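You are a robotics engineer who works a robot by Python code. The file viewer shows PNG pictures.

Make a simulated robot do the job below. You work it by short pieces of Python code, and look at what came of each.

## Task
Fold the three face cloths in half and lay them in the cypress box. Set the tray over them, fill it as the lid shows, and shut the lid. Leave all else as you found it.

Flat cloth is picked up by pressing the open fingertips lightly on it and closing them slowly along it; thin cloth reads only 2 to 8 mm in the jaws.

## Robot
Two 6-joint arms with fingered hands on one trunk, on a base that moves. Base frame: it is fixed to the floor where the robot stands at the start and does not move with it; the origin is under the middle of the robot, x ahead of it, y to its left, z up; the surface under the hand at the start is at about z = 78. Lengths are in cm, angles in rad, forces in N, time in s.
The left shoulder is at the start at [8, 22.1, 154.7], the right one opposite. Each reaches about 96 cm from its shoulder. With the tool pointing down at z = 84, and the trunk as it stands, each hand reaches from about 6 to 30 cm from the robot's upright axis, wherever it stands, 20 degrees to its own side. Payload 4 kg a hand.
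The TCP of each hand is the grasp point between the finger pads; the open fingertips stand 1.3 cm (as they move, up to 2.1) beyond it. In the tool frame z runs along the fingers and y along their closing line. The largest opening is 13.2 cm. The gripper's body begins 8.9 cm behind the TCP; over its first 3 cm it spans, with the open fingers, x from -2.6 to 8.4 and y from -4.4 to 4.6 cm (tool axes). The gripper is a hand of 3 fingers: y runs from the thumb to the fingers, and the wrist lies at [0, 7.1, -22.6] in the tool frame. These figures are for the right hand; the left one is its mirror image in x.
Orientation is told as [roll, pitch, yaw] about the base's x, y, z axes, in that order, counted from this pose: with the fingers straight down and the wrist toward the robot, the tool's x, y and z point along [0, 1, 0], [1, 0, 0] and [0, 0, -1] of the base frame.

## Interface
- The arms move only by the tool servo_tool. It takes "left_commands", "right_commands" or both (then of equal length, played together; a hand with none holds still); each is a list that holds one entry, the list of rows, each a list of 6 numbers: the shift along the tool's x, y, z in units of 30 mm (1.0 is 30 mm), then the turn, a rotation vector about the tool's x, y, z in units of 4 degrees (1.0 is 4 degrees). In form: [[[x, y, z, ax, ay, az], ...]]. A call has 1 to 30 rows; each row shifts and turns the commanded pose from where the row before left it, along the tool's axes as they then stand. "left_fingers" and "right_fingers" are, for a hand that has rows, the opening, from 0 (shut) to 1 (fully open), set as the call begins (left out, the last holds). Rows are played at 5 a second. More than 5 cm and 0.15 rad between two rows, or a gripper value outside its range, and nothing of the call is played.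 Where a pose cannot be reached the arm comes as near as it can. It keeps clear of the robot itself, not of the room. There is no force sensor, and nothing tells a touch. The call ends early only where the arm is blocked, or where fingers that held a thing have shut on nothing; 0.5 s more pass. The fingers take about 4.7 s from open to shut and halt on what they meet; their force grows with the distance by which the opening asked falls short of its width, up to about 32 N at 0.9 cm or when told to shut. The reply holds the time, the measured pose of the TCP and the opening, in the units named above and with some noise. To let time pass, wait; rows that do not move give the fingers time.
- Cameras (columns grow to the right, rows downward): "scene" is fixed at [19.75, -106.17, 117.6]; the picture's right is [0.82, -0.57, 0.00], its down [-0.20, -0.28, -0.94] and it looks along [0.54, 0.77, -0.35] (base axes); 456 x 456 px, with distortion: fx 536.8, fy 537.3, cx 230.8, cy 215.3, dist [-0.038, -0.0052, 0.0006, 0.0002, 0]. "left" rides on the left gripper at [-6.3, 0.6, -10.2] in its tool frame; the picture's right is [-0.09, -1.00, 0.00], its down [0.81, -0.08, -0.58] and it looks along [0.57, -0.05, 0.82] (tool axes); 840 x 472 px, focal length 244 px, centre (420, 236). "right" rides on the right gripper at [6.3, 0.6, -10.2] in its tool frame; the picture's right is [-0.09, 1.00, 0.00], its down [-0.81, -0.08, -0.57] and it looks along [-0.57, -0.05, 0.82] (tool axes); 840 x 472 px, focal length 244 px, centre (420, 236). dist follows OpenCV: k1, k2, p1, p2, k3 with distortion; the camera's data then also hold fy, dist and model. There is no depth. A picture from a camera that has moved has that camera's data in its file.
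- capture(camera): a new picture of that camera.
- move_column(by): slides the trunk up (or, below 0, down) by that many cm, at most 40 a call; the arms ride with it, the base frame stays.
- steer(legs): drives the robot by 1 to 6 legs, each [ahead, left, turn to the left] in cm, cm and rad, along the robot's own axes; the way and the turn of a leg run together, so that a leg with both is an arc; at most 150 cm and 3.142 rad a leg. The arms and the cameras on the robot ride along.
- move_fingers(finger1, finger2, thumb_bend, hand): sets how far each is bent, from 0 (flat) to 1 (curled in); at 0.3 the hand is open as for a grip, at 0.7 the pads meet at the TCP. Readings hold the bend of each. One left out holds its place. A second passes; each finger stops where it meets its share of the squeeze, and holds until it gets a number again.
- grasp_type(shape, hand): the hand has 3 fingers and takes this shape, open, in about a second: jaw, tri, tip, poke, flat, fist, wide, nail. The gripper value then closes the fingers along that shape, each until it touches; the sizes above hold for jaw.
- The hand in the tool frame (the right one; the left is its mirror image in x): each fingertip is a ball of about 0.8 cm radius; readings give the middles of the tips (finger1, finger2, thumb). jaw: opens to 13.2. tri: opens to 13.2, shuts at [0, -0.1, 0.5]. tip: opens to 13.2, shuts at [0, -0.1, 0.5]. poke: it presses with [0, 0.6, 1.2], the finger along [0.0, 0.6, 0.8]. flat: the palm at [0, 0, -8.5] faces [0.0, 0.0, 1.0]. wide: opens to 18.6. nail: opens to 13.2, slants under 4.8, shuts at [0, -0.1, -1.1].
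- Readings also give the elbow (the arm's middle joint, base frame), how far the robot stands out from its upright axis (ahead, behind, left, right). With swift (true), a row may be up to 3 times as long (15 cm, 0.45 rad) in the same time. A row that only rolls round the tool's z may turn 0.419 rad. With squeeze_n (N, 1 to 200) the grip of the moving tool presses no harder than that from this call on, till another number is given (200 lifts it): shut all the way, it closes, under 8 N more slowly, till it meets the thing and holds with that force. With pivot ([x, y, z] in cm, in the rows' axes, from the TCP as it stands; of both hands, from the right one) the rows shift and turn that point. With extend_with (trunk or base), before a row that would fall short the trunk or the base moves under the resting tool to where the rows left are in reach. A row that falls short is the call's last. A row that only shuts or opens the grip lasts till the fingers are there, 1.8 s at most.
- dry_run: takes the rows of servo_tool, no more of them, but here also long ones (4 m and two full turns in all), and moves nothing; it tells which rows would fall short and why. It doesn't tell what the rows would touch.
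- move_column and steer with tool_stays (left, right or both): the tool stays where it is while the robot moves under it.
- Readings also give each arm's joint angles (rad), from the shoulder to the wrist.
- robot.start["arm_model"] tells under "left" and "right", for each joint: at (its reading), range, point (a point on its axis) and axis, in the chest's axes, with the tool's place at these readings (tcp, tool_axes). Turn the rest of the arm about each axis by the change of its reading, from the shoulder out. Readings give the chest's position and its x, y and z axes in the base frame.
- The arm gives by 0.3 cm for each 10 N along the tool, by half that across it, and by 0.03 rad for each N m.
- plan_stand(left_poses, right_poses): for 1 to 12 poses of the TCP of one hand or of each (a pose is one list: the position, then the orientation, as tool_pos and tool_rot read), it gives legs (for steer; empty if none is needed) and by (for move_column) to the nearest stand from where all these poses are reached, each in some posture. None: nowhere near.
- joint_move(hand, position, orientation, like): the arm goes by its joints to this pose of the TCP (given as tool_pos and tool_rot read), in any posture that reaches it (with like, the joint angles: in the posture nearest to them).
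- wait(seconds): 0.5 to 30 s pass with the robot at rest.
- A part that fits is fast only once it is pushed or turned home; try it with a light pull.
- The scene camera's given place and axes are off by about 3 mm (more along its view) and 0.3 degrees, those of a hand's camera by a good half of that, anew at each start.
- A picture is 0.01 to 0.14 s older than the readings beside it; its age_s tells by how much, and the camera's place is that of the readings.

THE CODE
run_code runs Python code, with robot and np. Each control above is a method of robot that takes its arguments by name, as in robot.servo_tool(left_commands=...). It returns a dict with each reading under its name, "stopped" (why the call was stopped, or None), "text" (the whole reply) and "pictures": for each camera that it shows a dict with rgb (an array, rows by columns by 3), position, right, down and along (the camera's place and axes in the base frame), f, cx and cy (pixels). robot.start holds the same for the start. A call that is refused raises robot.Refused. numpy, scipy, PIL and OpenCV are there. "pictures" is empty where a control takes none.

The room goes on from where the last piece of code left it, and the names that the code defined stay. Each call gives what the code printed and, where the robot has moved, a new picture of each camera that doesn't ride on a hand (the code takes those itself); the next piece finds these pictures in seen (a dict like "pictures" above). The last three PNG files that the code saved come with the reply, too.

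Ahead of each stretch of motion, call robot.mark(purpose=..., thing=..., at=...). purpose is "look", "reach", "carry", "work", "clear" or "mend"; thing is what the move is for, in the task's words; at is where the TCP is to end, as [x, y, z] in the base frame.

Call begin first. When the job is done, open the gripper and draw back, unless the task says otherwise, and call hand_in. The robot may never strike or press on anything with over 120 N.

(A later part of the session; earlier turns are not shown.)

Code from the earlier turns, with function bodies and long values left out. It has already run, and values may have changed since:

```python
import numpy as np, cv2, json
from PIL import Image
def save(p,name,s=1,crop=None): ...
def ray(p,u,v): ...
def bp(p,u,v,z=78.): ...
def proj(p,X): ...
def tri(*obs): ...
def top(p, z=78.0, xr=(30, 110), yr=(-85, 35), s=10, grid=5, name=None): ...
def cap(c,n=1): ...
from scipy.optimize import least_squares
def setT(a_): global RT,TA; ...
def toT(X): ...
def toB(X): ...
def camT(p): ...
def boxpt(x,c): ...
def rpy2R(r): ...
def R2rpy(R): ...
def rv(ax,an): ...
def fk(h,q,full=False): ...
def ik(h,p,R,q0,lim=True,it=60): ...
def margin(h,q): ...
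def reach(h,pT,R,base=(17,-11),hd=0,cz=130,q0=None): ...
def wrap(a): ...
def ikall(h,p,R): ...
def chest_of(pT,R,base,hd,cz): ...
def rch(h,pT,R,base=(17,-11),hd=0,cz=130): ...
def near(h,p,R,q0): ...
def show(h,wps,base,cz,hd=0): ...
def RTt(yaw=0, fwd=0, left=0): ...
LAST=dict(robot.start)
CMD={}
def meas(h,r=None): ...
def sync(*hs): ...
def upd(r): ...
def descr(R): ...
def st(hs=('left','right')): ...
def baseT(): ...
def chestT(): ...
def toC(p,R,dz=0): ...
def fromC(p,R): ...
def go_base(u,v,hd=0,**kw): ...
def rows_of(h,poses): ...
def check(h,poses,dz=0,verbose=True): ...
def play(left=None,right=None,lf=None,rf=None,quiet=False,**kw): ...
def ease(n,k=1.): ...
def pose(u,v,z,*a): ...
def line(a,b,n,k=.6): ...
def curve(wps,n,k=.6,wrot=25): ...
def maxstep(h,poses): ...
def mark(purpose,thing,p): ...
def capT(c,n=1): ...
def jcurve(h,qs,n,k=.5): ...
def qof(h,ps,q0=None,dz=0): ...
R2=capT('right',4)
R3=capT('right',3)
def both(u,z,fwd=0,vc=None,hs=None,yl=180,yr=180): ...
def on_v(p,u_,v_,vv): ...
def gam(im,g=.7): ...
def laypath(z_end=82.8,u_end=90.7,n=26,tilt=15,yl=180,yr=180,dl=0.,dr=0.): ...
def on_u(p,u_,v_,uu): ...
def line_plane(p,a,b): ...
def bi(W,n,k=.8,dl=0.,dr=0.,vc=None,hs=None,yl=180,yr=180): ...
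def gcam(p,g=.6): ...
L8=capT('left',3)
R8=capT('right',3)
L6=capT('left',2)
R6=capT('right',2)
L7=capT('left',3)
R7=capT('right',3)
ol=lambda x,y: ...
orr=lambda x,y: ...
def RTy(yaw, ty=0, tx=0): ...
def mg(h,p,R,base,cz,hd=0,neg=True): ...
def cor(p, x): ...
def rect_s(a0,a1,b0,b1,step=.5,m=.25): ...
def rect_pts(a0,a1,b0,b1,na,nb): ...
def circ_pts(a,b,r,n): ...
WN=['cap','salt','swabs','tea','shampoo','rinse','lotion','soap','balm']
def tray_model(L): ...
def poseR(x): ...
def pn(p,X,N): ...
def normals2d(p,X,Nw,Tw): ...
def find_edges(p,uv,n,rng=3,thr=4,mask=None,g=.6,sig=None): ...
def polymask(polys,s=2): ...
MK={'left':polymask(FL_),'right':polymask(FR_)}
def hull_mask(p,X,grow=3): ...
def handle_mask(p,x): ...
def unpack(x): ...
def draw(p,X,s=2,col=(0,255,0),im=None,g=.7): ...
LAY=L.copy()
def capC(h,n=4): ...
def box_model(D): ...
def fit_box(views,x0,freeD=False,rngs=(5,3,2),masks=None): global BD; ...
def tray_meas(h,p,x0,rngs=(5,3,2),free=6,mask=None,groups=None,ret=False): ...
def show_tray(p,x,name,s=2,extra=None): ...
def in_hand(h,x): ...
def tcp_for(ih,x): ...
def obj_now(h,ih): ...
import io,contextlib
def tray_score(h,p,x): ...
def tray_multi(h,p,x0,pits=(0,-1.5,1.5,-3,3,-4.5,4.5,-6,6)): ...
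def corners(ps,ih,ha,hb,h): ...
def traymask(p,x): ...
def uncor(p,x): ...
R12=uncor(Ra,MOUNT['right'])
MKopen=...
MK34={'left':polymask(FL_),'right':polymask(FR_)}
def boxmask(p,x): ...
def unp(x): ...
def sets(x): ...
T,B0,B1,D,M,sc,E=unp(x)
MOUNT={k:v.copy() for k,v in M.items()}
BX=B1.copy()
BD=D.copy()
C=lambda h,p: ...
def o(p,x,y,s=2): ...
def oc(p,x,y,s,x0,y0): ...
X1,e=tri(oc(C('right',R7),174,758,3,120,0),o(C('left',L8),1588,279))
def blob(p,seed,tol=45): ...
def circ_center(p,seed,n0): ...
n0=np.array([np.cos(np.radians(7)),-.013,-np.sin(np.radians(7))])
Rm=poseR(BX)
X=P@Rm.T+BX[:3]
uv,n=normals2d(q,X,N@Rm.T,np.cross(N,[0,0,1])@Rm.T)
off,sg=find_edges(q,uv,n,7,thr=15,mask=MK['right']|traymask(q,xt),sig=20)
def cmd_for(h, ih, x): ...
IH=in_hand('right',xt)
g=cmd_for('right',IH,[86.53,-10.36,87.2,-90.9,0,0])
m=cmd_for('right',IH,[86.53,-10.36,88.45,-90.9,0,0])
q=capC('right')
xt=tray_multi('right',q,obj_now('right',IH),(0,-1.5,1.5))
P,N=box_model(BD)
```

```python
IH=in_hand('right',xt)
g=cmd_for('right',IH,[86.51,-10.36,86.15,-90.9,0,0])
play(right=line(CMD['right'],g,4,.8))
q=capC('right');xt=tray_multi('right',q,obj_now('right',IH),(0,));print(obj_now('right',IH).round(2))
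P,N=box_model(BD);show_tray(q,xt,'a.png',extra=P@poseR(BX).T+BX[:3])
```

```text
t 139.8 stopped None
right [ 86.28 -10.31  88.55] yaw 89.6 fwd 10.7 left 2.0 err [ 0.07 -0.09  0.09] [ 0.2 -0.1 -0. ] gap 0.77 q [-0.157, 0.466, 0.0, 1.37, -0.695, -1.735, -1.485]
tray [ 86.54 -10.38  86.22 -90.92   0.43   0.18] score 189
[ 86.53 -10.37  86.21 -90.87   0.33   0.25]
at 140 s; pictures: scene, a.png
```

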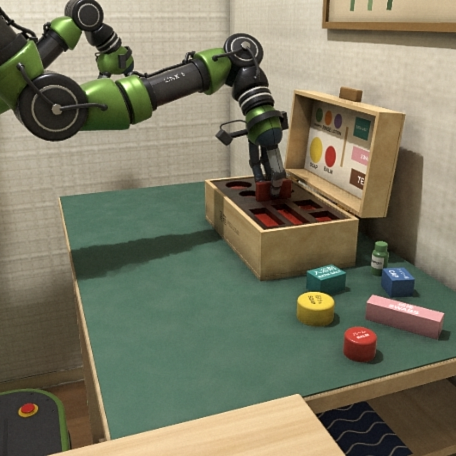

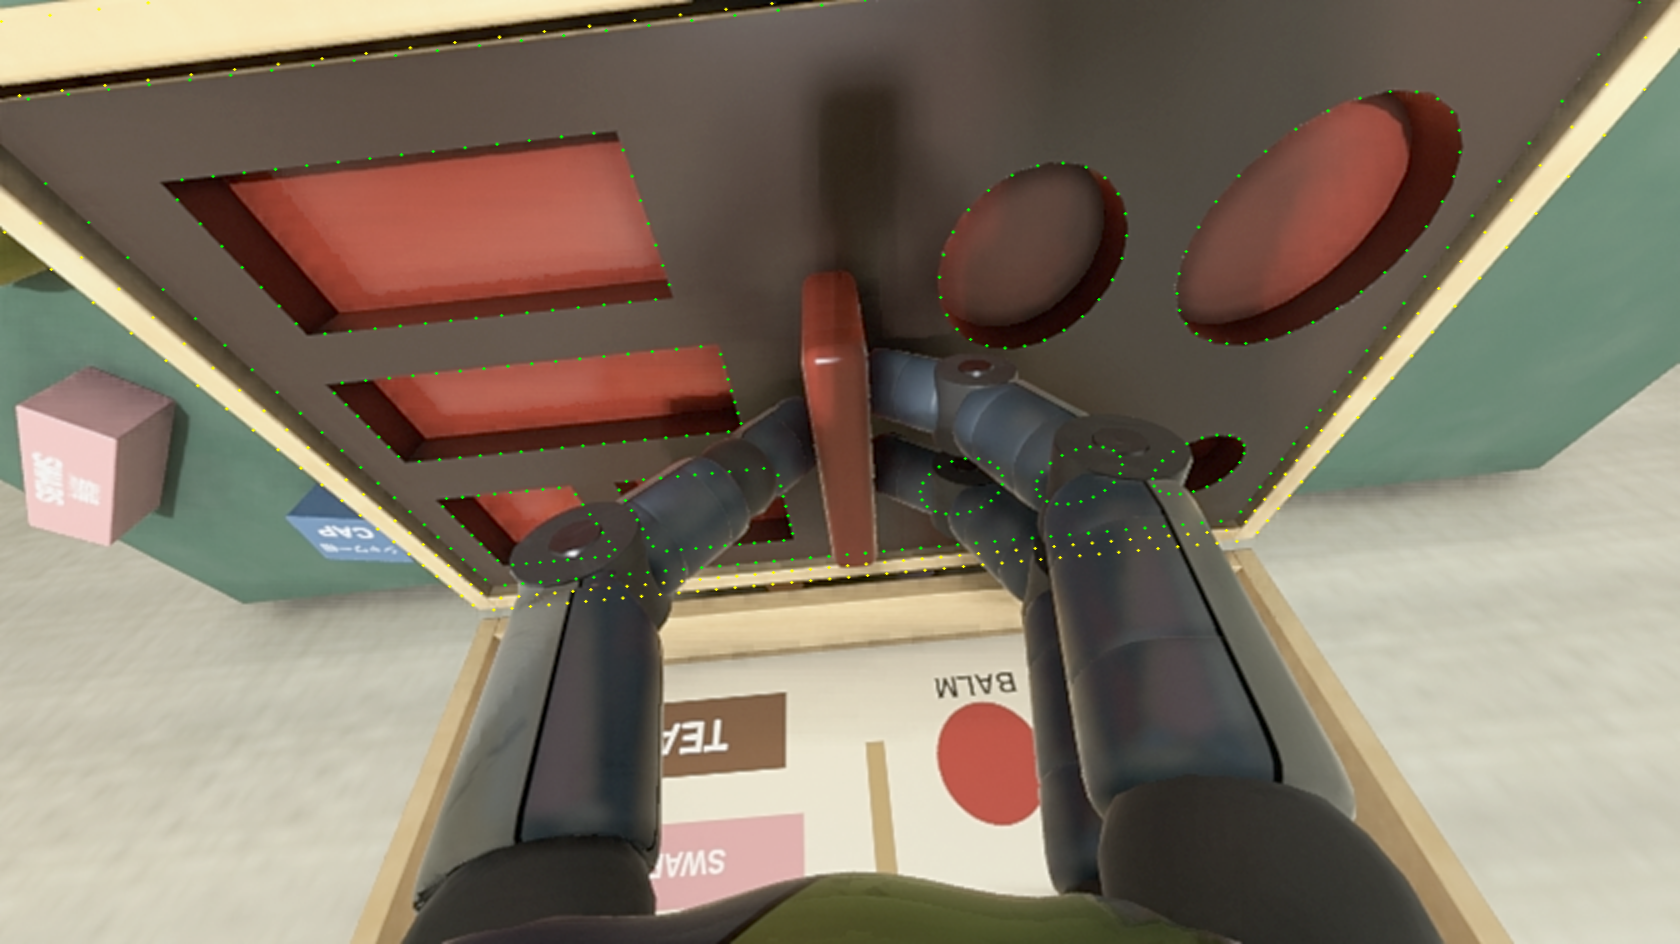

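```python
g=(CMD['right'][0]+[0,0,-.3],CMD['right'][1])
play(right=line(CMD['right'],g,2,0))
q=capC('right');xt=tray_multi('right',q,obj_now('right',IH),(0,));print(obj_now('right',IH).round(2),LAST['right_fingertips'])
```

```text
t 140.4 stopped None
right [ 86.29 -10.32  88.35] yaw 89.5 fwd 10.9 left 1.9 err [ 0.08 -0.1   0.19] [ 0.1 -0.2 -0.1] gap 0.77 q [-0.157, 0.464, 0.0, 1.365, -0.693, -1.731, -1.482]
tray [ 86.55 -10.39  86.03 -90.92   0.1   -0.01] score 183
[ 86.55 -10.38  86.01 -90.99   0.44   0.13] [[1.29, 1.07, 0.5], [-1.19, 1.09, 0.45], [0.04, -1.15, 0.43]]
at 140 s; pictures: scene
```

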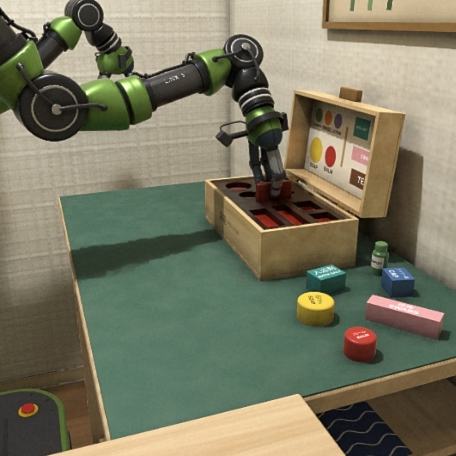

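```python
ZT=86.03
IH=in_hand('right',xt)
p0,R0_=CMD['right']
mark('work','cypress box (slide aside to reach rinse and lotion)',p0+[-1.5,24,0])
g1=(p0+[-.8,5,.14],R0_)
PR=curve([CMD['right'],(p0+[-.1,.5,.14],R0_),g1],8,.7)
play(right=PR)
q=capC('right');xt=tray_multi('right',q,obj_now('right',IH),(0,-1.5,1.5));print(obj_now('right',IH).round(2),LAST['right_fingertips'])
show_tray(q,xt,'a.png')
```

```text
t 142.7 stopped None
right [85.45 -5.46 88.4 ] yaw 89.3 fwd 10.8 left 1.6 err [ 0.04 -0.24  0.1 ] [-0.1 -0.2 -0.3] gap 0.74 q [-0.25, 0.471, 0.0, 1.356, -0.709, -1.789, -1.408]
tray [ 85.71  -5.63  86.03 -93.72   0.12   0.05] score 178
[ 85.71  -5.54  86.08 -91.09   0.05  -0.24] [[1.17, 1.02, 0.45], [-1.25, 0.89, 0.36], [-0.05, -1.33, 0.37]]
at 143 s; pictures: scene, a.png
```

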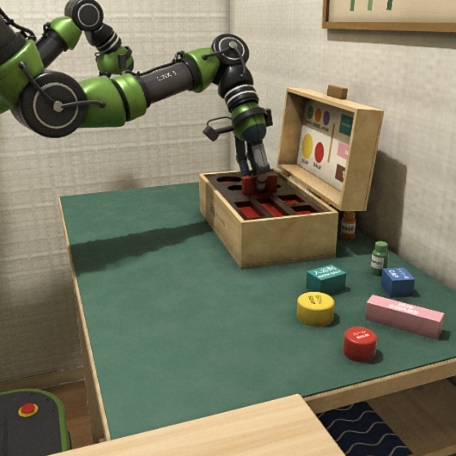

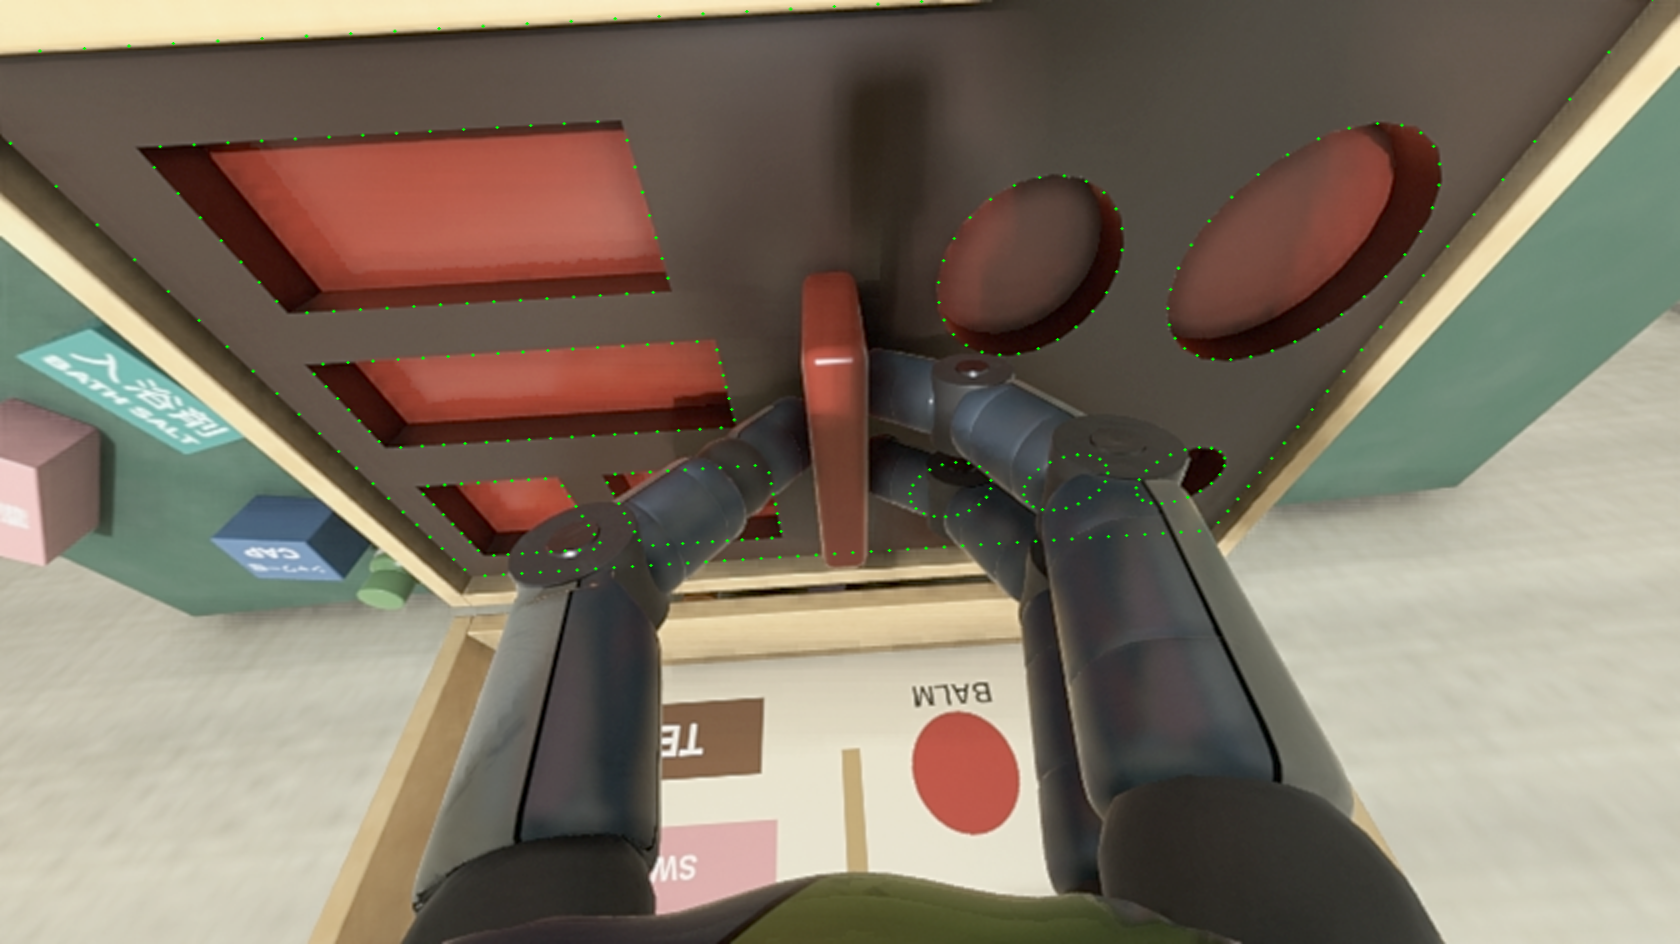

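```python
def yawed(R,d): return rv([0,0,1],np.radians(d))@R
def tray_find(h,q,x0,dys=(0,-2,2,-4,4)):
    best=None
    for dy in dys:
        x=np.array(x0,float);x[3]+=dy;x[2]=ZT;x[4:]=0
        with contextlib.redirect_stdout(io.StringIO()): x=tray_meas(h,q,x,(7,4,2,2),groups=range(9))
        s=tray_score(h,q,x)
        if best is None or s>best[0]: best=(s,x)
    print('tray',best[1].round(2),'score',best[0]);return best[1]
IH=in_hand('right',xt)
g2=(p0+[-1.6,14,.14],yawed(R0_,4))
PR=line(CMD['right'],g2,10,.6);check('right',PR);play(right=PR)
q=capC('right',2);xt=tray_find('right',q,obj_now('right',IH));print(obj_now('right',IH).round(2),LAST['right_fingertips'])
show_tray(q,xt,'a.png')
```

```text
right n 10 min margin 0.20 max step 0.02 end q [-0.4   0.53  0.    1.26 -0.71 -1.81 -1.32]
t 145.5 stopped None
right [84.57  3.58 88.39] yaw 93.4 fwd 10.6 left 2.4 err [-0.04 -0.2   0.09] [-0.1 -0.1 -0.2] gap 0.77 q [-0.407, 0.518, 0.0, 1.279, -0.71, -1.82, -1.325]
tray [ 84.84   3.42  86.03 -91.88   0.06   0.04] score 182
[ 84.85   3.43  86.02 -89.65   0.06   0.04] [[1.2, 0.97, 0.49], [-1.25, 0.89, 0.36], [-0.05, -1.33, 0.37]]
at 146 s; pictures: scene, a.png
```

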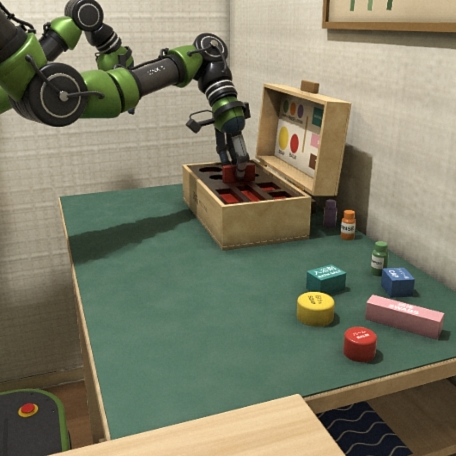

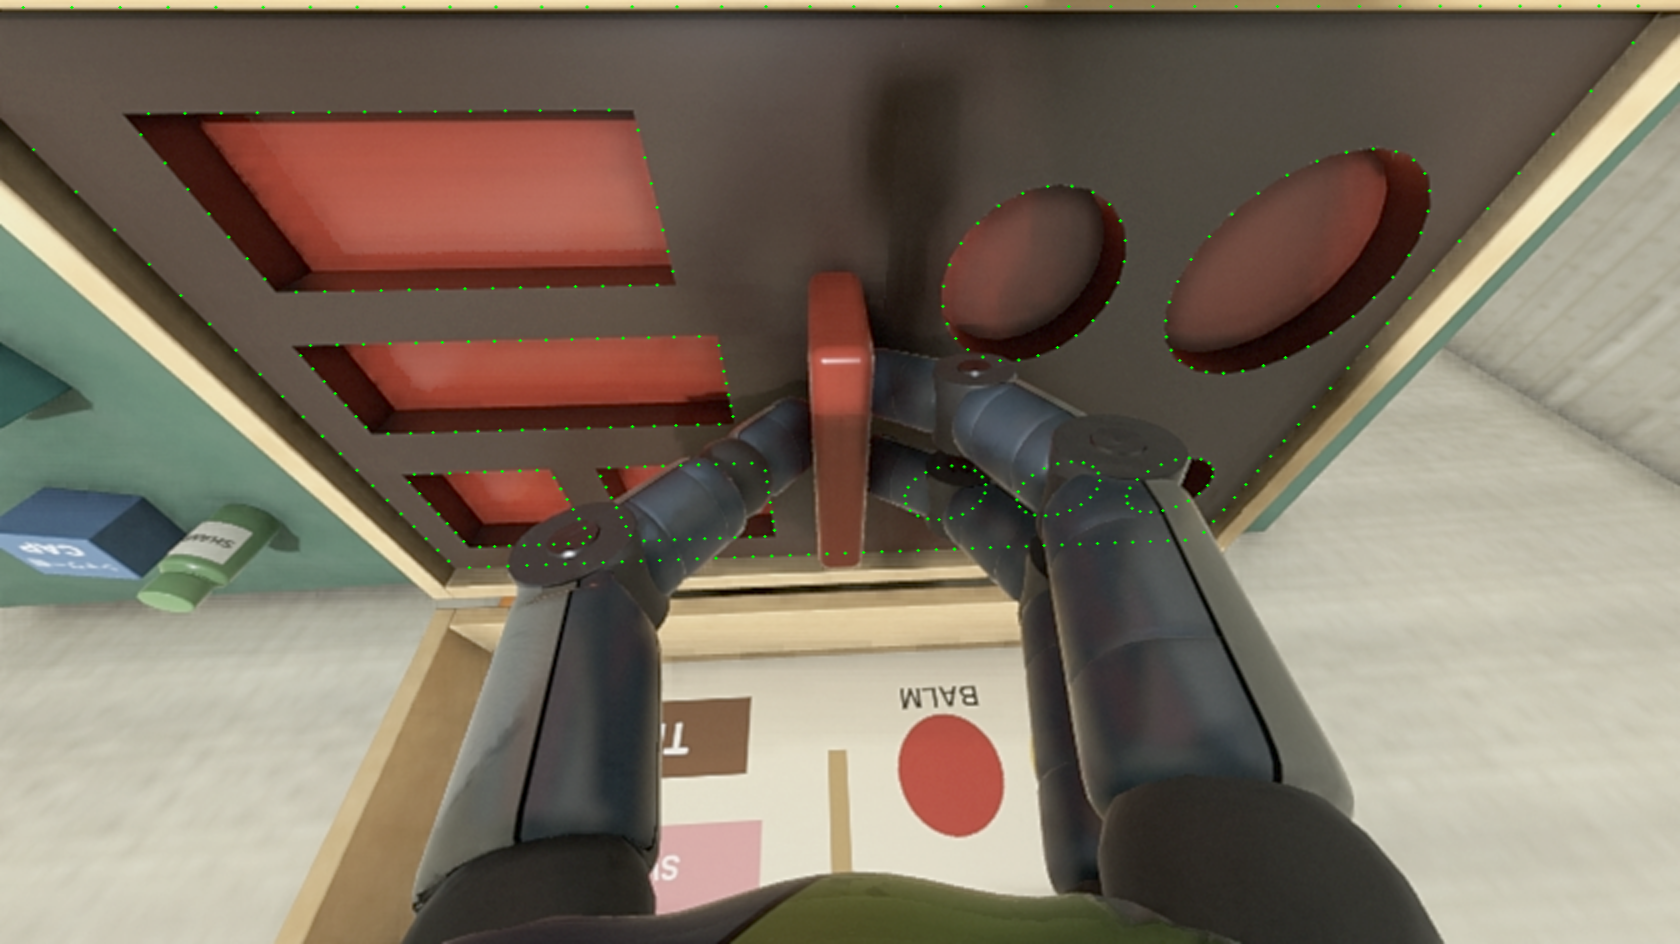

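```python
S8=capT('scene',8);save(S8,'a.png',10,(300,180,420,300))
def on_z(p,u_,v_,z): return bp(p,u_,v_,z).round(2)
# scene camera offset from things known by the hand cameras
print('lotion via hinge gap');
q6=C('left',L6);print([bp(*o(q6,1390,697),z).round(1) for z in (83.8,82.5)])
q6=C('right',R6);print([bp(*o(q6,245,655),z).round(1) for z in (83.8,82.5)],[bp(*o(q6,410,780),z).round(1) for z in (83.8,82.5)])
```

```text
lotion via hinge gap
[array([99.8, -6.3, 83.8]), array([101.5,  -7.7,  82.5])]
[array([ 99.4, -15.2,  83.8]), array([101.1, -14.1,  82.5])] [array([99.4, -8.5, 83.8]), array([101.1,  -6.5,  82.5])]
at 146 s; pictures: a.png
```

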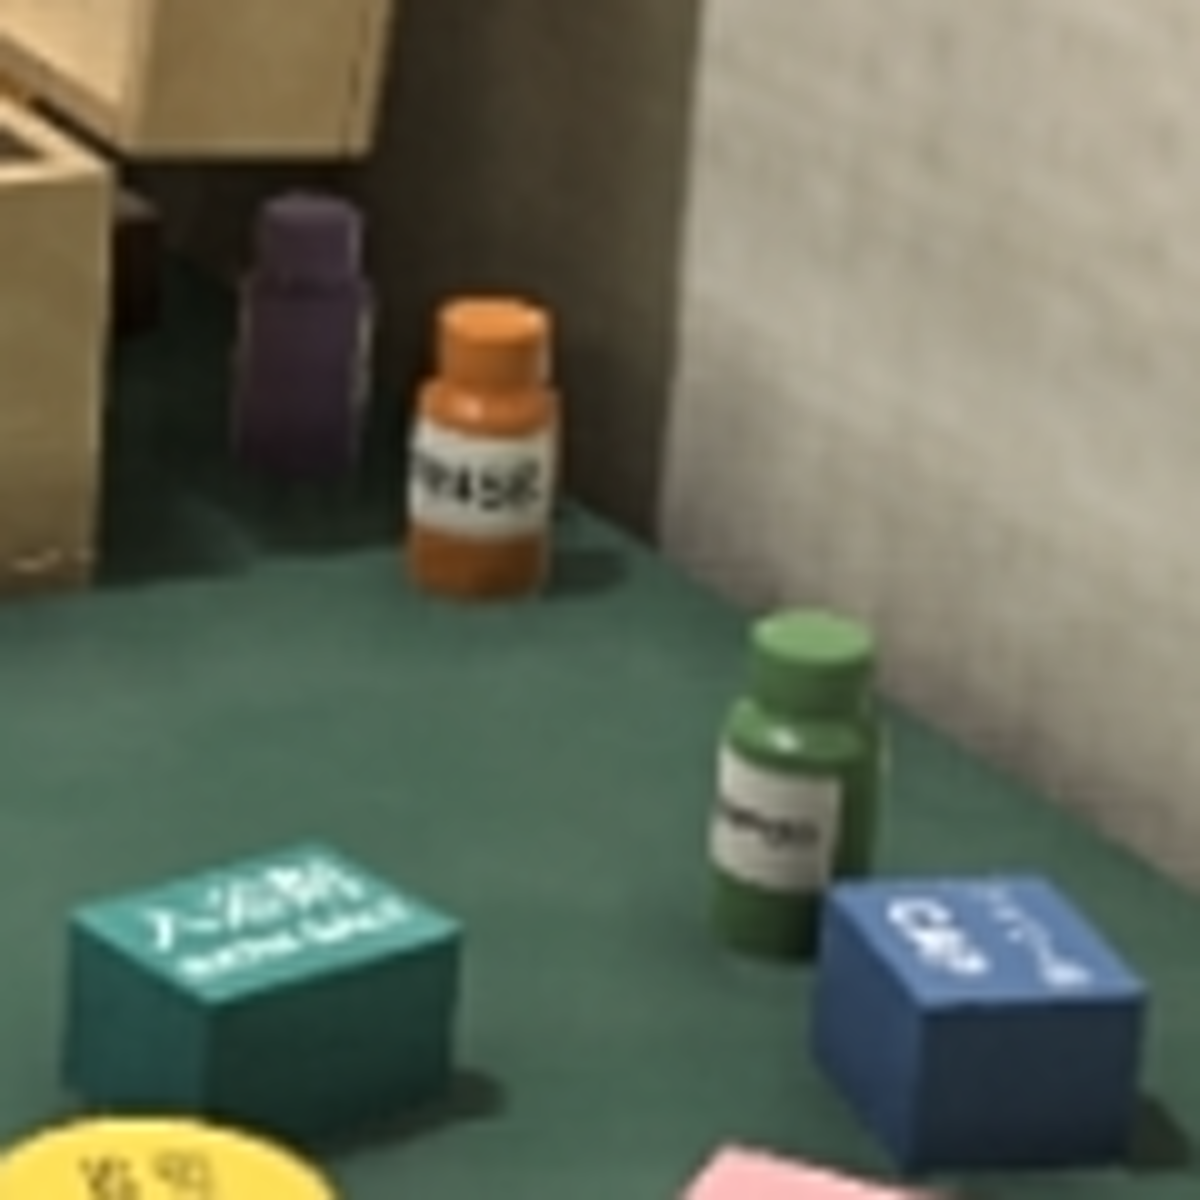

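```python
Xs,e=tri(o(C('right',R8),488,464),o(C('right',R2),967,583),oc(S8,813,638,10,300,180));print('shampoo top',Xs,e)
for nm,xy in (('shampoo',(813,638)),('rinse',(496,320)),('lotion',(310,212))): print(nm,bp(*oc(S8,*xy,10,300,180),Xs[2]).round(2))
IH=in_hand('right',xt)
g3=(p0+[-2.0,24.7,.14],yawed(R0_,7))
PR=line(CMD['right'],g3,11,.7);check('right',PR);play(right=PR)
q=capC('right',2);xt=tray_find('right',q,obj_now('right',IH));print(obj_now('right',IH).round(2),LAST['right_fingertips'])
show_tray(q,xt,'a.png',1)
```

```text
shampoo top [ 97.3  -29.91  83.04] [0.25 0.27 0.1 ]
shampoo [ 97.36 -29.72  83.04]
rinse [100.61 -14.65  83.04]
lotion [100.48  -7.82  83.04]
right n 11 min margin 0.19 max step 0.03 end q [-0.57  0.67  0.    1.01 -0.69 -1.8  -1.17]
t 148.3 stopped None
right [84.24 14.08 88.39] yaw 95.9 fwd 10.6 left 2.7 err [ 0.03 -0.4   0.09] [-0.3 -0.3 -0.7] gap 0.79 q [-0.569, 0.66, 0.0, 1.038, -0.695, -1.82, -1.166]
tray [ 84.53  13.85  86.04 -90.84   0.07   0.03] score 175
[ 84.53  13.92  86.04 -89.36   0.19  -0.12] [[1.2, 0.97, 0.49], [-1.21, 0.83, 0.4], [-0.05, -1.33, 0.37]]
at 148 s; pictures: scene, a.png
```

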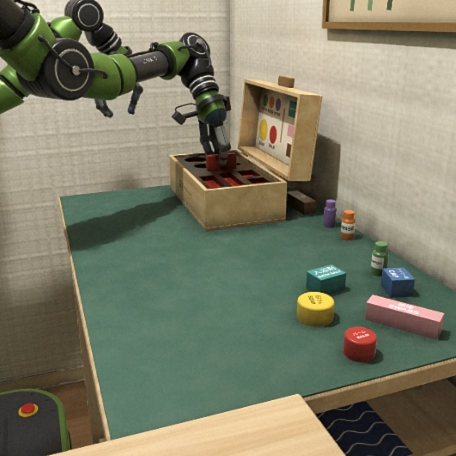

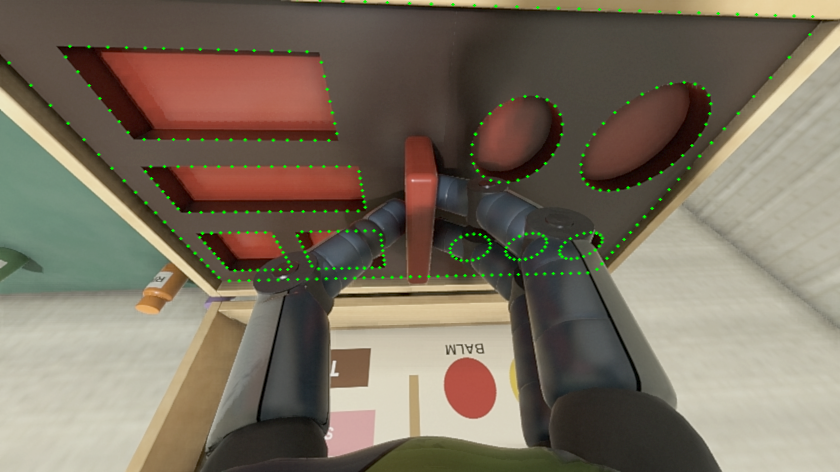

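```python
CT=dict(position=np.array([6.3,.6,-10.2]),right=np.array([-.09,1.,0]),down=np.array([-.81,-.08,-.57]),along=np.array([-.57,-.05,.82]),f=243.6,cx=420.,cy=236.)
p,R=meas('right');qq=capC('right',1)
CT=dict(position=R.T@(qq['position']-p),right=R.T@qq['right'],down=R.T@qq['down'],along=R.T@qq['along'],f=qq['f'],cx=420.,cy=236.);print(CT['position'].round(2))
def on_x(xy,x):
    d=ray(CT,xy[0]/2,xy[1]/2)[0];return (CT['position']+d*(x-CT['position'][0])/d[0]).round(1)[1:]
for nm,tp,fp,fd in [('13.2',(465,578),(1280,462),(1220,364)),('4.5',(497,560),(1218,452),(1068,364)),('0.8',(575,540),(1118,440),(973,367))]:
    print(nm,'thumb PIP',on_x(tp,1.1),'finger PIP',on_x(fp,2.2),'DIP',on_x(fd,2.05))
```

```text
[  6.16   0.42 -10.1 ]
13.2 thumb PIP [-5.8 -4.9] finger PIP [ 5.7 -5. ] DIP [ 7.  -1.7]
4.5 thumb PIP [-5.5 -4.6] finger PIP [ 5.1 -4.7] DIP [ 4.5 -1.2]
0.8 thumb PIP [-4.4 -4.2] finger PIP [ 4.  -4.2] DIP [ 2.7 -0.9]
at 148 s; pictures: none, as the robot has not moved
```

```python
def seg(a,b,r,n=4): return [np.append(np.array(a,float)+(np.array(b,float)-np.array(a,float))*t,r) for t in np.linspace(0,1,n)]
def hand_spheres(h,gap):
    ty=gap/2+.8;S=[];nm=[]
    pip=np.interp(ty,[.8,1.1,3.0,5,7.4],[3.9,4.1,5.2,5.8,5.75]);pz=np.interp(ty,[.8,3,7.4],[-4.15,-4.65,-5]);dip=np.interp(ty,[.8,1.1,3,7.4],[2.5,2.7,4.5,7]);dz=np.interp(ty,[.8,3,7.4],[-.85,-1.2,-1.7])
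    for x,s,name in ((1.2,1,'f1'),(-1.2,1,'f2'),(0,-1,'th')):
        e=.3 if s<0 else 0;tip=[x,s*(ty+.1*(s<0)),.45];D=[x,s*(dip+e*.3),dz];Pp=[x,s*(pip+e),pz];Mc=[x,s*3.0,-9.2]
        ch=seg(tip,D,.82+.06*(s<0),4)+seg(D,Pp,.95,4)+seg(Pp,Mc,1.1,4);S+=ch;nm+=[name+'tip']*2+[name]*(len(ch)-2)
    for c,name in [((0,1.2,-12,3.5),'palm'),((0,-1.2,-12,3.5),'palm'),((-3.6,0,-12,1.6),'sidebox'),((7,.6,-11,2.1),'cam'),((4.5,.6,-11.5,1.2),'cam')]: S.append(np.array(c,float));nm.append(name)
    ch=seg([0,1.3,-15.7],[0,5,-20.1],3.7,3);S+=ch;nm+=['flange']*3
    S=np.array(S)
    if h=='left': S[:,0]*=-1
    return S,nm
def arm_spheres(h,p,R,q,gap):
    S,nm=hand_spheres(h,gap);S=np.hstack([S[:,:3]@R.T+p,S[:,3:]]);nm=list(nm)
    _,_,P,A=fk(h,q,True);c,Ac=chestT();P=P@Ac.T+c;A=A@Ac.T
    ex=seg(P[5]-2*A[5],P[5]+2*A[5],4.8,3)+seg(P[5],P[4],4.4,6)+seg(P[4],P[3],6,3);nm+=['wrist']*3+['forearm']*6+['elbow']*3
    return np.vstack([S,ex]),nm
def obb(c,half,R=None): return (np.array(c,float),np.array(half,float),np.eye(3) if R is None else R)
def Rz(d): return rv([0,0,1],np.radians(d))
LIDA=97.
def lid_frame(bx,ang=None):
    Rb=Rz(bx[3]+90);H=np.array([bx[0],bx[1],0])+Rb@[8.95,0,86.7]
    return H,Rb@rv([0,1,0],np.radians(LIDA if ang is None else ang))
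GOODS={'soap':obb((80.4,-38.9,79.45),(2.3,2.3,1.45)),'balm':obb((81.3,-48.7,79.45),(1.8,1.8,1.45)),'swabs':obb((90.8,-45.0,79.45),(1.3,4.95,1.45),Rz(38.3)),
 'cap':obb((96.5,-36.2,79.45),(1.8,2.1,1.45),Rz(-14)),'salt':obb((86.2,-31.7,79.45),(1.8,2.5,1.45),Rz(99)),'shampoo':obb((97.3,-29.9,80.5),(1.2,1.2,2.5)),
 'rinse':obb((100.6,-14.8,80.5),(1.2,1.2,2.5)),'lotion':obb((100.5,-7.7,80.5),(1.2,1.2,2.5)),'tea':obb((99.1,4.2,79.45),(1.5,4.35,1.45))}
PLACED=set()
def wellxy(nm):
    i=WN.index(nm);return (LAY[2+4*i:4+4*i] if i<4 else LAY[18+3*(i-4):20+3*(i-4)])
def well_pose(nm,bx):
    a,b=wellxy(nm);return np.array([bx[0],bx[1],0])+Rz(bx[3])@[a,b,0]
HALF={'soap':(2.3,2.3),'balm':(1.8,1.8),'swabs':(1.3,4.95),'cap':(1.8,2.1),'salt':(1.8,2.5),'tea':(1.5,4.35),'shampoo':(1.2,1.2),'rinse':(1.2,1.2),'lotion':(1.2,1.2)}
def world(bx,skip=()):
    Rb=Rz(bx[3]+90);c=np.array([bx[0],bx[1],0]);W={'table':obb((77,-10.6,70),(27.4,43,8)),'wall':obb((112,0,100),(5,100,100)),'sidetable':obb((20,-85,75),(50,30,4.8))}
    W['tray']=obb(c+[0,0,82],(8.8,15.6,4.03),Rb);W['handle']=obb(c+[0,0,87.8],(3.5,.5,1.85),Rb)
    for k,(a,b,ha,hb) in dict(f=(-8.4,0,.4,15.6),b=(8.4,0,.4,15.6),l=(0,15.2,8.8,.4),r=(0,-15.2,8.8,.4)).items(): W['rim'+k]=obb(c+Rb@[a,b,82.3],(ha,hb,4.35),Rb)
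    H,Rl=lid_frame(bx)
    for k,(cc,hh) in dict(panel=((-8.95,0,5),(8.8,15.6,.45)),back=((-.55,0,2.7),(.4,15.6,2.7)),front=((-17.35,0,2.7),(.4,15.6,2.7)),l=((-8.95,15.2,2.7),(8.8,.4,2.7)),r=((-8.95,-15.2,2.7),(8.8,.4,2.7)),tab=((-18.9,0,2.7),(1.2,3,.9))).items(): W['lid'+k]=obb(H+Rl@cc,hh,Rl)
    for k in GOODS:
        if k in skip: continue
        if k in PLACED:
            hh=2.5 if k in('shampoo','rinse','lotion') else 1.45;W[k]=obb(well_pose(k,bx)+[0,0,84.83+hh],HALF[k]+(hh,),Rb)
        else: W[k]=GOODS[k]
    return W
def clear(h,poses,gap,W,held=None,q0=None,show=3,dz=0):
    q=np.array(LAST[h+'_joint angles']) if q0 is None else q0;best={};mm=9
    gaps=np.broadcast_to(gap,(len(poses),))
    for i,(p,R) in enumerate(poses):
        q=near(h,*toC(p,R),q)
        if q is None: print('out of reach',i,p.round(1));return None
        mm=min(mm,margin(h,q));S,nm=arm_spheres(h,p,R,q,gaps[i])
        if held is not None: S=np.vstack([S,np.hstack([held@R.T+p,np.zeros((len(held),1))])]);nm=nm+['HELD']*len(held)
        for k,(c,hf,Rb) in W.items():
            d=np.abs((S[:,:3]-c)@Rb)-hf;dist=np.linalg.norm(np.maximum(d,0),axis=1)+np.minimum(d.max(1),0)-S[:,3];j=dist.argmin()
            if k not in best or dist[j]<best[k][0]: best[k]=(round(float(dist[j]),2),nm[j],i)
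    print(h,'margin %.2f'%mm,sorted(((v[0],k,v[1],v[2]) for k,v in best.items()))[:show]);return q
def Rt(yaw,ty=0,tx=0): return RTy(yaw,ty,tx)
XT=xt.copy()
qq=np.array([-.1,.6,0,1.,-.3,-.9,-2.6])
for yaw,ty,tx in [(165,0,0),(165,0,10),(160,8,10),(165,8,12),(155,8,14),(170,8,8)]:
    print(yaw,ty,tx)
    clear('right',[(np.array([100.5,-7.7,81.2]),Rt(yaw,ty,tx)),(np.array([97,-8.5,87]),Rt(yaw,ty,tx))],4.6,world(XT,['lotion']),q0=qq)
    clear('right',[(well_pose('lotion',XT)+[0,0,z],Rt(180,ty,tx)) for z in (88,93)],3.2,world(XT,['lotion']),q0=qq)
```

```text
165 0 0
out of reach 0 [100.5  -7.7  81.2]
right margin 0.40 [(0.47, 'rimb', 'thtip', 0), (0.53, 'lidback', 'th', 0), (0.64, 'tray', 'thtip', 0)]
165 0 10
out of reach 0 [100.5  -7.7  81.2]
right margin 0.39 [(0.47, 'rimb', 'thtip', 0), (0.5, 'tray', 'f1tip', 0), (0.53, 'lidback', 'th', 0)]
160 8 10
right margin 0.41 [(1.13, 'wall', 'th', 0), (1.3, 'table', 'f1tip', 0), (2.16, 'lidpanel', 'sidebox', 0)]
right margin 0.42 [(0.17, 'tray', 'f1tip', 0), (0.71, 'rimb', 'thtip', 0), (0.73, 'handle', 'f1', 0)]
165 8 12
right margin 0.25 [(0.97, 'wall', 'th', 0), (1.27, 'table', 'f1tip', 0), (2.69, 'lidpanel', 'sidebox', 0)]
right margin 0.42 [(0.13, 'tray', 'f1tip', 0), (0.61, 'handle', 'f1', 0), (0.71, 'rimb', 'thtip', 0)]
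155 8 14
right margin 0.51 [(1.23, 'table', 'f1tip', 0), (1.48, 'wall', 'th', 0), (2.45, 'lidback', 'f2', 0)]
right margin 0.41 [(0.1, 'tray', 'f1tip', 0), (0.48, 'handle', 'f1', 0), (0.71, 'rimb', 'thtip', 0)]
170 8 8
right margin 0.15 [(0.75, 'wall', 'th', 0), (1.34, 'table', 'f1tip', 0), (1.97, 'lidpanel', 'sidebox', 0)]
right margin 0.43 [(0.21, 'tray', 'f1tip', 0), (0.7, 'rimb', 'thtip', 0), (0.8, 'handle', 'f1', 0)]
at 148 s; pictures: none, as the robot has not moved
```

```python
def P_(u,v,z,*a): return np.array([u,v,z],float),Rt(*a)
mark('clear','tray',CMD['right'][0]+[0,0,4])
sync('right');p1,R1=CMD['right']
R1=yawed(R1,-5.5)
play(right=line(CMD['right'],(p1+[0,-.1,.1],R1),4,0),rf=.27,quiet=True)
mark('reach','lotion bottle',[100.5,-7.7,81.4])
PR=curve([CMD['right'],(p1+[-.3,-.2,4.2],R1),P_(83,3,94,120,3,10),P_(88,-7.5,92,150,7,10),P_(98.5,-8.3,86.2,160,8,10)],22,.7)
clear('right',PR,3.6,world(XT),show=5);print(maxstep('right',PR))
```

```text
right margin 0.06 [(1.18, 'handle', 'thtip', 0), (1.99, 'tray', 'f1tip', 0), (2.27, 'lotion', 'thtip', 21), (2.78, 'lidr', 'sidebox', 19), (3.02, 'lidback', 'f2', 19)]
(np.float64(2.8), np.float64(0.104))
at 150 s; pictures: scene
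```

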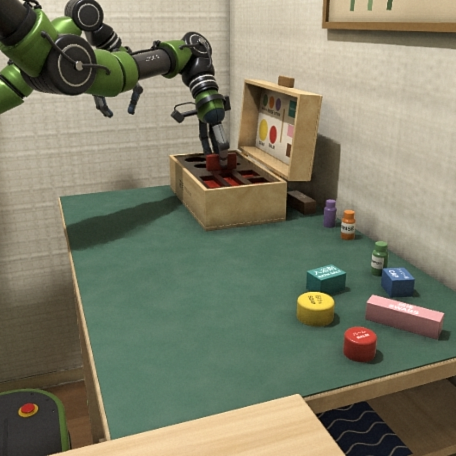

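```python
q=capC('right',3);XT=tray_find('right',q,XT,(0,))
play(right=PR)
Rb1=capC('right',5);save(gam(Rb1['rgb'],.8),'a.png',2)
```

```text
tray [ 84.52  13.84  86.04 -90.85   0.06   0.05] score 177
t 156.1 stopped None
right [98.74 -7.75 86.01] yaw 160.5 fwd 10.7 left 7.2 err [ 0.24  0.55 -0.19] [0.3 0.2 0.5] gap 3.62 q [-0.072, 0.632, 0.0, 0.979, -0.246, -0.789, -2.574]
at 156 s; pictures: scene, a.png
```

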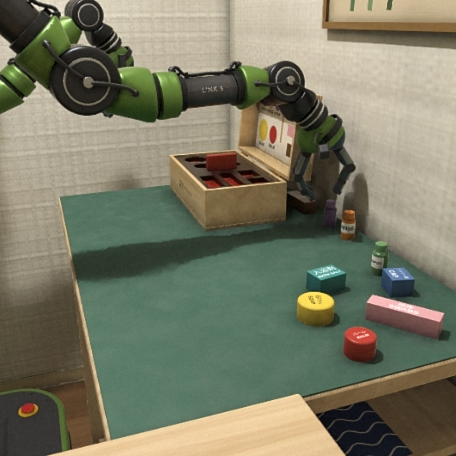

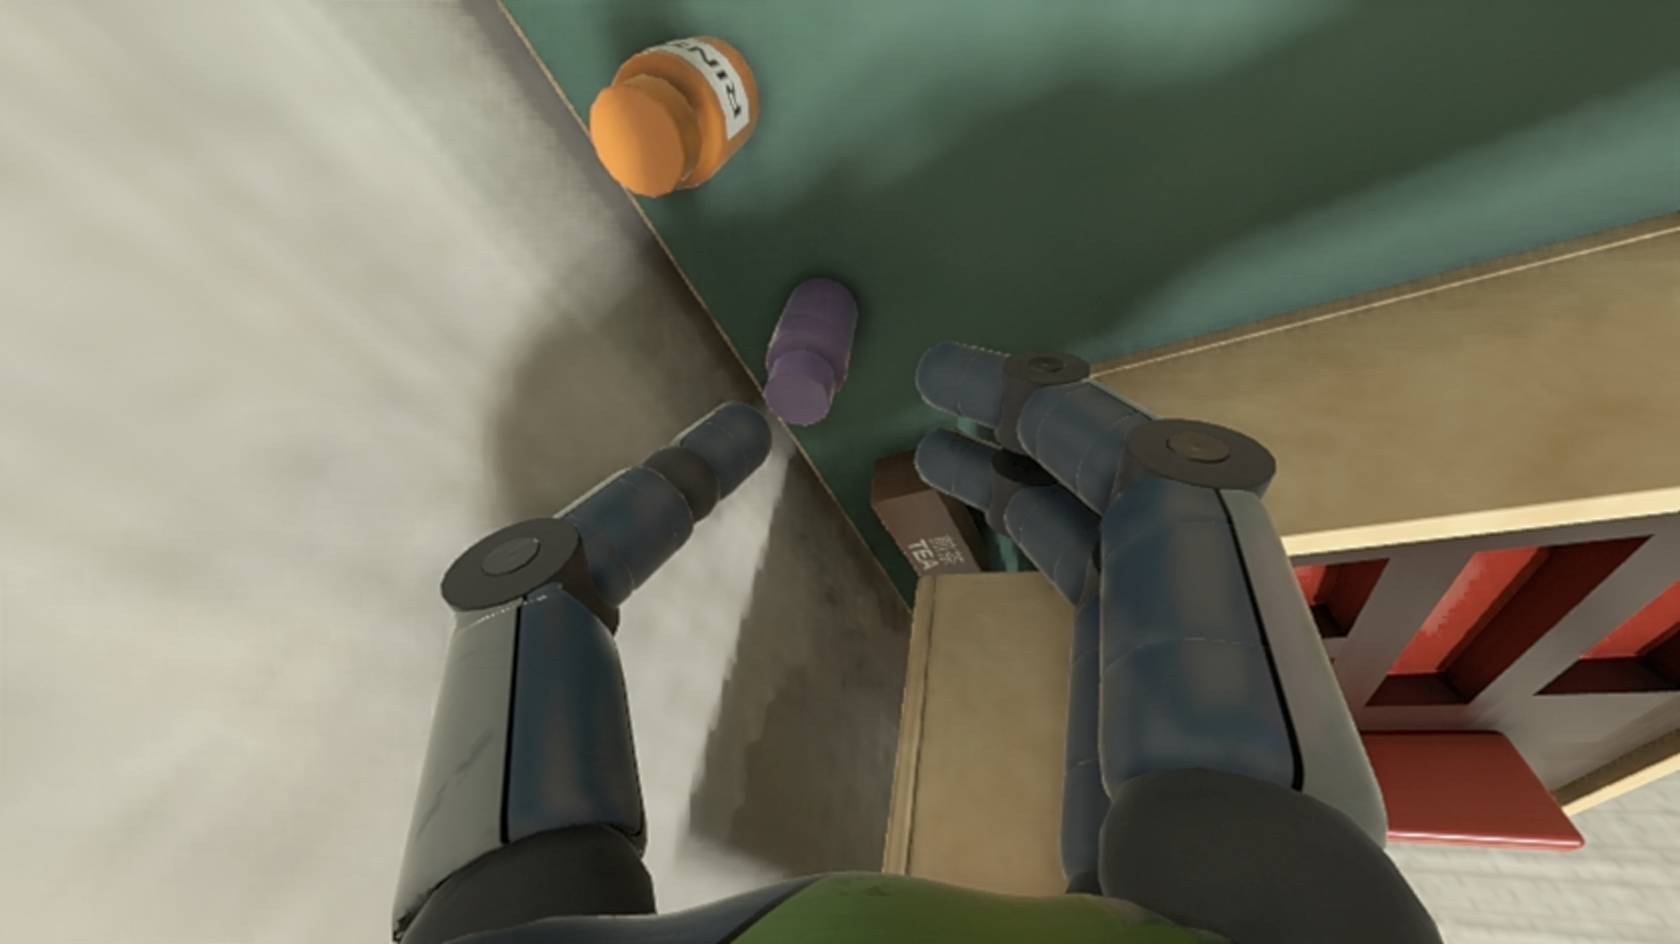

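```python
sync('right')
DIM={'bottle':np.array([1.3,1.0,5.04]),'soap':np.array([2.6,2.9]),'balm':np.array([2.0,2.9]),'swabs':np.array([1.3,4.95,2.9]),'cap':np.array([1.8,2.1,2.9]),'salt':np.array([1.8,2.5,2.9]),'tea':np.array([1.5,4.3,2.9])}
kind=lambda nm:'bottle' if nm in('shampoo','rinse','lotion') else nm
def cyl_parts(r,z0,z1,c,top=None,bottom=None,ns=8):
    th=np.arctan2(c[1],c[0]);al=np.arccos(min(.999,r/np.hypot(c[0],c[1])));out=[]
    if np.hypot(c[0],c[1])>r*1.3:
        for s in (1,-1):
            a=th+s*al;n=np.array([np.cos(a),np.sin(a),0])
            for z in np.linspace(z0,z1,ns): out.append((r*n+[0,0,z],[0,0,1],n))
    if top is not None:
        for a in th+np.linspace(*top[1:],18):
            n=np.array([np.cos(a),np.sin(a),0]);out.append((r*n+[0,0,top[0]],[-n[1],n[0],0],n))
    if bottom is not None:
        for a in th+np.linspace(-.85,.85,14)*al:
            n=np.array([np.cos(a),np.sin(a),0]);out.append((r*n+[0,0,bottom],[-n[1],n[0],0],n-[0,0,1]))
    return out
def obj_model(nm,D,c):
    k=kind(nm)
    if k=='bottle': out=cyl_parts(D[0],.3,3.2,c,bottom=.05,ns=10)+cyl_parts(D[1],4.0,D[2]-.15,c,top=(D[2],1.6,4.68),ns=3)+cyl_parts(D[1],4,4,c,top=(D[2],-1.3,1.3),ns=0)
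    elif k in('soap','balm'): out=cyl_parts(D[0],.4,D[1]-.4,c,top=(D[1]-.08,1.7,4.58),bottom=.08)
    else:
        out=[];ha,hb,H=D
        for ax in (0,1):
            for s in (1,-1):
                n=np.zeros(3);n[ax]=s;t=np.zeros(3);t[1-ax]=1;Lh=D[1-ax];vis=c[ax]*s>D[ax]
                for w in np.linspace(-.88,.88,int(6+2*Lh))*Lh:
                    out.append((n*D[ax]+t*w+[0,0,H],t,n+[0,0,0 if vis else 1]))
                    if vis: out.append((n*D[ax]+t*w,t,n-[0,0,1]))
        for sa in (1,-1):
            for sb in (1,-1):
                if c[0]*sa>ha or c[1]*sb>hb:
                    for z in np.linspace(.3,H-.3,6): out.append((np.array([sa*ha,sb*hb,z]),[0,0,1],np.array([sa,sb,0.])))
    return [np.array([np.array(o_[i],float) for o_ in out]) for i in range(3)]
def finger_mask(h,p,grow=3):
    pt,R=p.get('tool') or meas(h);S,nm=hand_spheres(h,p.get('gap',LAST[h+'_finger_gap']));m=np.zeros((472,840),np.uint8)
    tips=np.array(p.get('tips',LAST[h+'_fingertips']))
    for i in range(3):
        ch=S[12*i:12*i+12].copy();d=tips[i]-ch[0,:3];ch[:4,:3]+=d*np.array([1,.9,.8,.7])[:,None];ch[4:8,:3]+=d*np.array([.7,.6,.5,.4])[:,None]
        for a,b in zip(ch[:-1],ch[1:]):
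            for t in np.linspace(0,1,4):
                s=a+(b-a)*t;X=pt+R@s[:3]+s[3]*SPH;zc=(X-p['position'])@p['along']
                if zc.min()>.5: cv2.fillConvexPoly(m,cv2.convexHull(np.clip(np.round(proj(p,X)),-3000,3000).astype(np.int32)),1)
    m[425:,170:680]=1
    return cv2.dilate(m,np.ones((2*grow+1,2*grow+1),np.uint8))>0
SPH=np.random.RandomState(0).randn(150,3);SPH/=np.linalg.norm(SPH,axis=1,keepdims=True)
def capC(h,n=4):
    p=cor(capT(h,n),MOUNT[h]);p['tool']=meas(h);p['gap']=LAST[h+'_finger_gap'];p['tips']=LAST[h+'_fingertips'];p['mask']=finger_mask(h,p);return p
def fit_obj(nm,views,x0,free=(0,1),freeD=False,rngs=(8,4,2,2),prior=None,verbose=True,thr=4):
    x=np.array(list(x0)+[0]*(6-len(x0)),float);D=DIM[kind(nm)].copy();free=list(free);xp=x.copy()
    for rng in rngs:
        OB=[];Rm=poseR(x)
        for p in views:
            c=Rm.T@(p['position']-x[:3]);P,T_,N=obj_model(nm,D,c);uv,n=normals2d(p,P@Rm.T+x[:3],N@Rm.T,T_@Rm.T)
            off,sg=find_edges(p,uv,n,rng,thr,mask=p.get('mask'));ok=~np.isnan(off);OB.append((p,c,P,ok,(uv+np.nan_to_num(off)[:,None]*n)[ok],n[ok]))
        def res(y):
            xx=x.copy();xx[free]=y[:len(free)];r=[]
            for p,c,P,ok,tg,n in OB:
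                if ok.sum()<2: continue
                if freeD:
                    P2=obj_model(nm,y[len(free):],c)[0];P=P2 if len(P2)==len(P) else P
                e=((proj(p,P[ok]@poseR(xx).T+xx[:3])-tg)*n).sum(1)/(.5 if rng<3 else rng/2.5);r.append(np.sign(e)*np.sqrt(np.log1p(e*e)))
            if prior is not None: r.append(((xx-xp)/np.array(prior))[free])
            return np.concatenate(r)
        s=least_squares(res,np.concatenate([x[free],D]) if freeD else x[free]);x[free]=s.x[:len(free)]
        if freeD: D=s.x[len(free):]
    if verbose:
        try: sd=np.sqrt(np.diag(np.linalg.inv(s.jac.T@s.jac))).round(2)
        except Exception: sd=None
        print(nm,x.round(2),D.round(2) if freeD else '','n',len(s.fun),'inl',(np.abs(s.fun)<.83).sum(),'sd',sd)
    return (x,D) if freeD else x
def obj_pts(nm,p,x):
    Rm=poseR(x);return obj_model(nm,DIM[kind(nm)],Rm.T@(p['position']-x[:3]))[0]@Rm.T+x[:3]
def zoom(p,sets_,center,half=110,s=5,g=.7):
    c=np.round(proj(p,center)).astype(int);x0=int(np.clip(c[0]-half,0,840-2*half));y0=int(np.clip(c[1]-half,0,472-2*half))
    im=cv2.resize(gam(p['rgb'][y0:y0+2*half,x0:x0+2*half],g),None,fx=s,fy=s,interpolation=cv2.INTER_CUBIC)
    for X,col in sets_:
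        for u_,v_ in np.atleast_2d(proj(p,X)):
            if abs(u_)<3000 and abs(v_)<3000: cv2.circle(im,(int(((u_-x0)*s-.5)*8),int(((v_-y0)*s-.5)*8)),12,col,-1,cv2.LINE_AA,3)
    return im
Rb1['mask']=finger_mask('right',Rb1)
POS={}
for nm,xy in (('rinse',(637,137)),('lotion',(797,395))):
    x0=bp(*o(Rb1,*xy),83.04);x,D=fit_obj(nm,[Rb1],[x0[0],x0[1],78],freeD=True,rngs=(4,3,2,2));POS[nm]=x
V8=C('right',R8);V8['mask']=MK34['right'];V2=C('right',R2);V2['mask']=MKopen['right'];V3=C('right',R3);V3['mask']=MK34['right'];V7=C('right',R7)
x,D=fit_obj('shampoo',[V8,V2,V3,V7],[97.3,-29.9,78],freeD=True,rngs=(4,3,2,2));POS['shampoo']=x
im=zoom(Rb1,[(obj_pts(n_,Rb1,POS[n_]),(0,255,0)) for n_ in('rinse','lotion')],[100.5,-11,81]);Image.fromarray(im).save('a.png')
Image.fromarray((Rb1['rgb']*(1-.5*Rb1['mask'][...,None])+[120,0,0]*Rb1['mask'][...,None]).astype(np.uint8)).save('b.png')
```

```text
rinse [100.78 -14.6   78.     0.     0.     0.  ] [1.34 0.98 5.29] n 76 inl 61 sd [0.02 0.   0.01 0.   0.03]
lotion [100.77  -7.55  78.     0.     0.     0.  ] [1.34 1.   5.33] n 72 inl 56 sd [0.01 0.02 0.01 0.01 0.03]
shampoo [ 97.35 -29.96  78.     0.     0.     0.  ] [1.21 0.99 5.46] n 246 inl 167 sd [0.01 0.01 0.01 0.01 0.01]
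at 156 s; pictures: a.png, b.png
```

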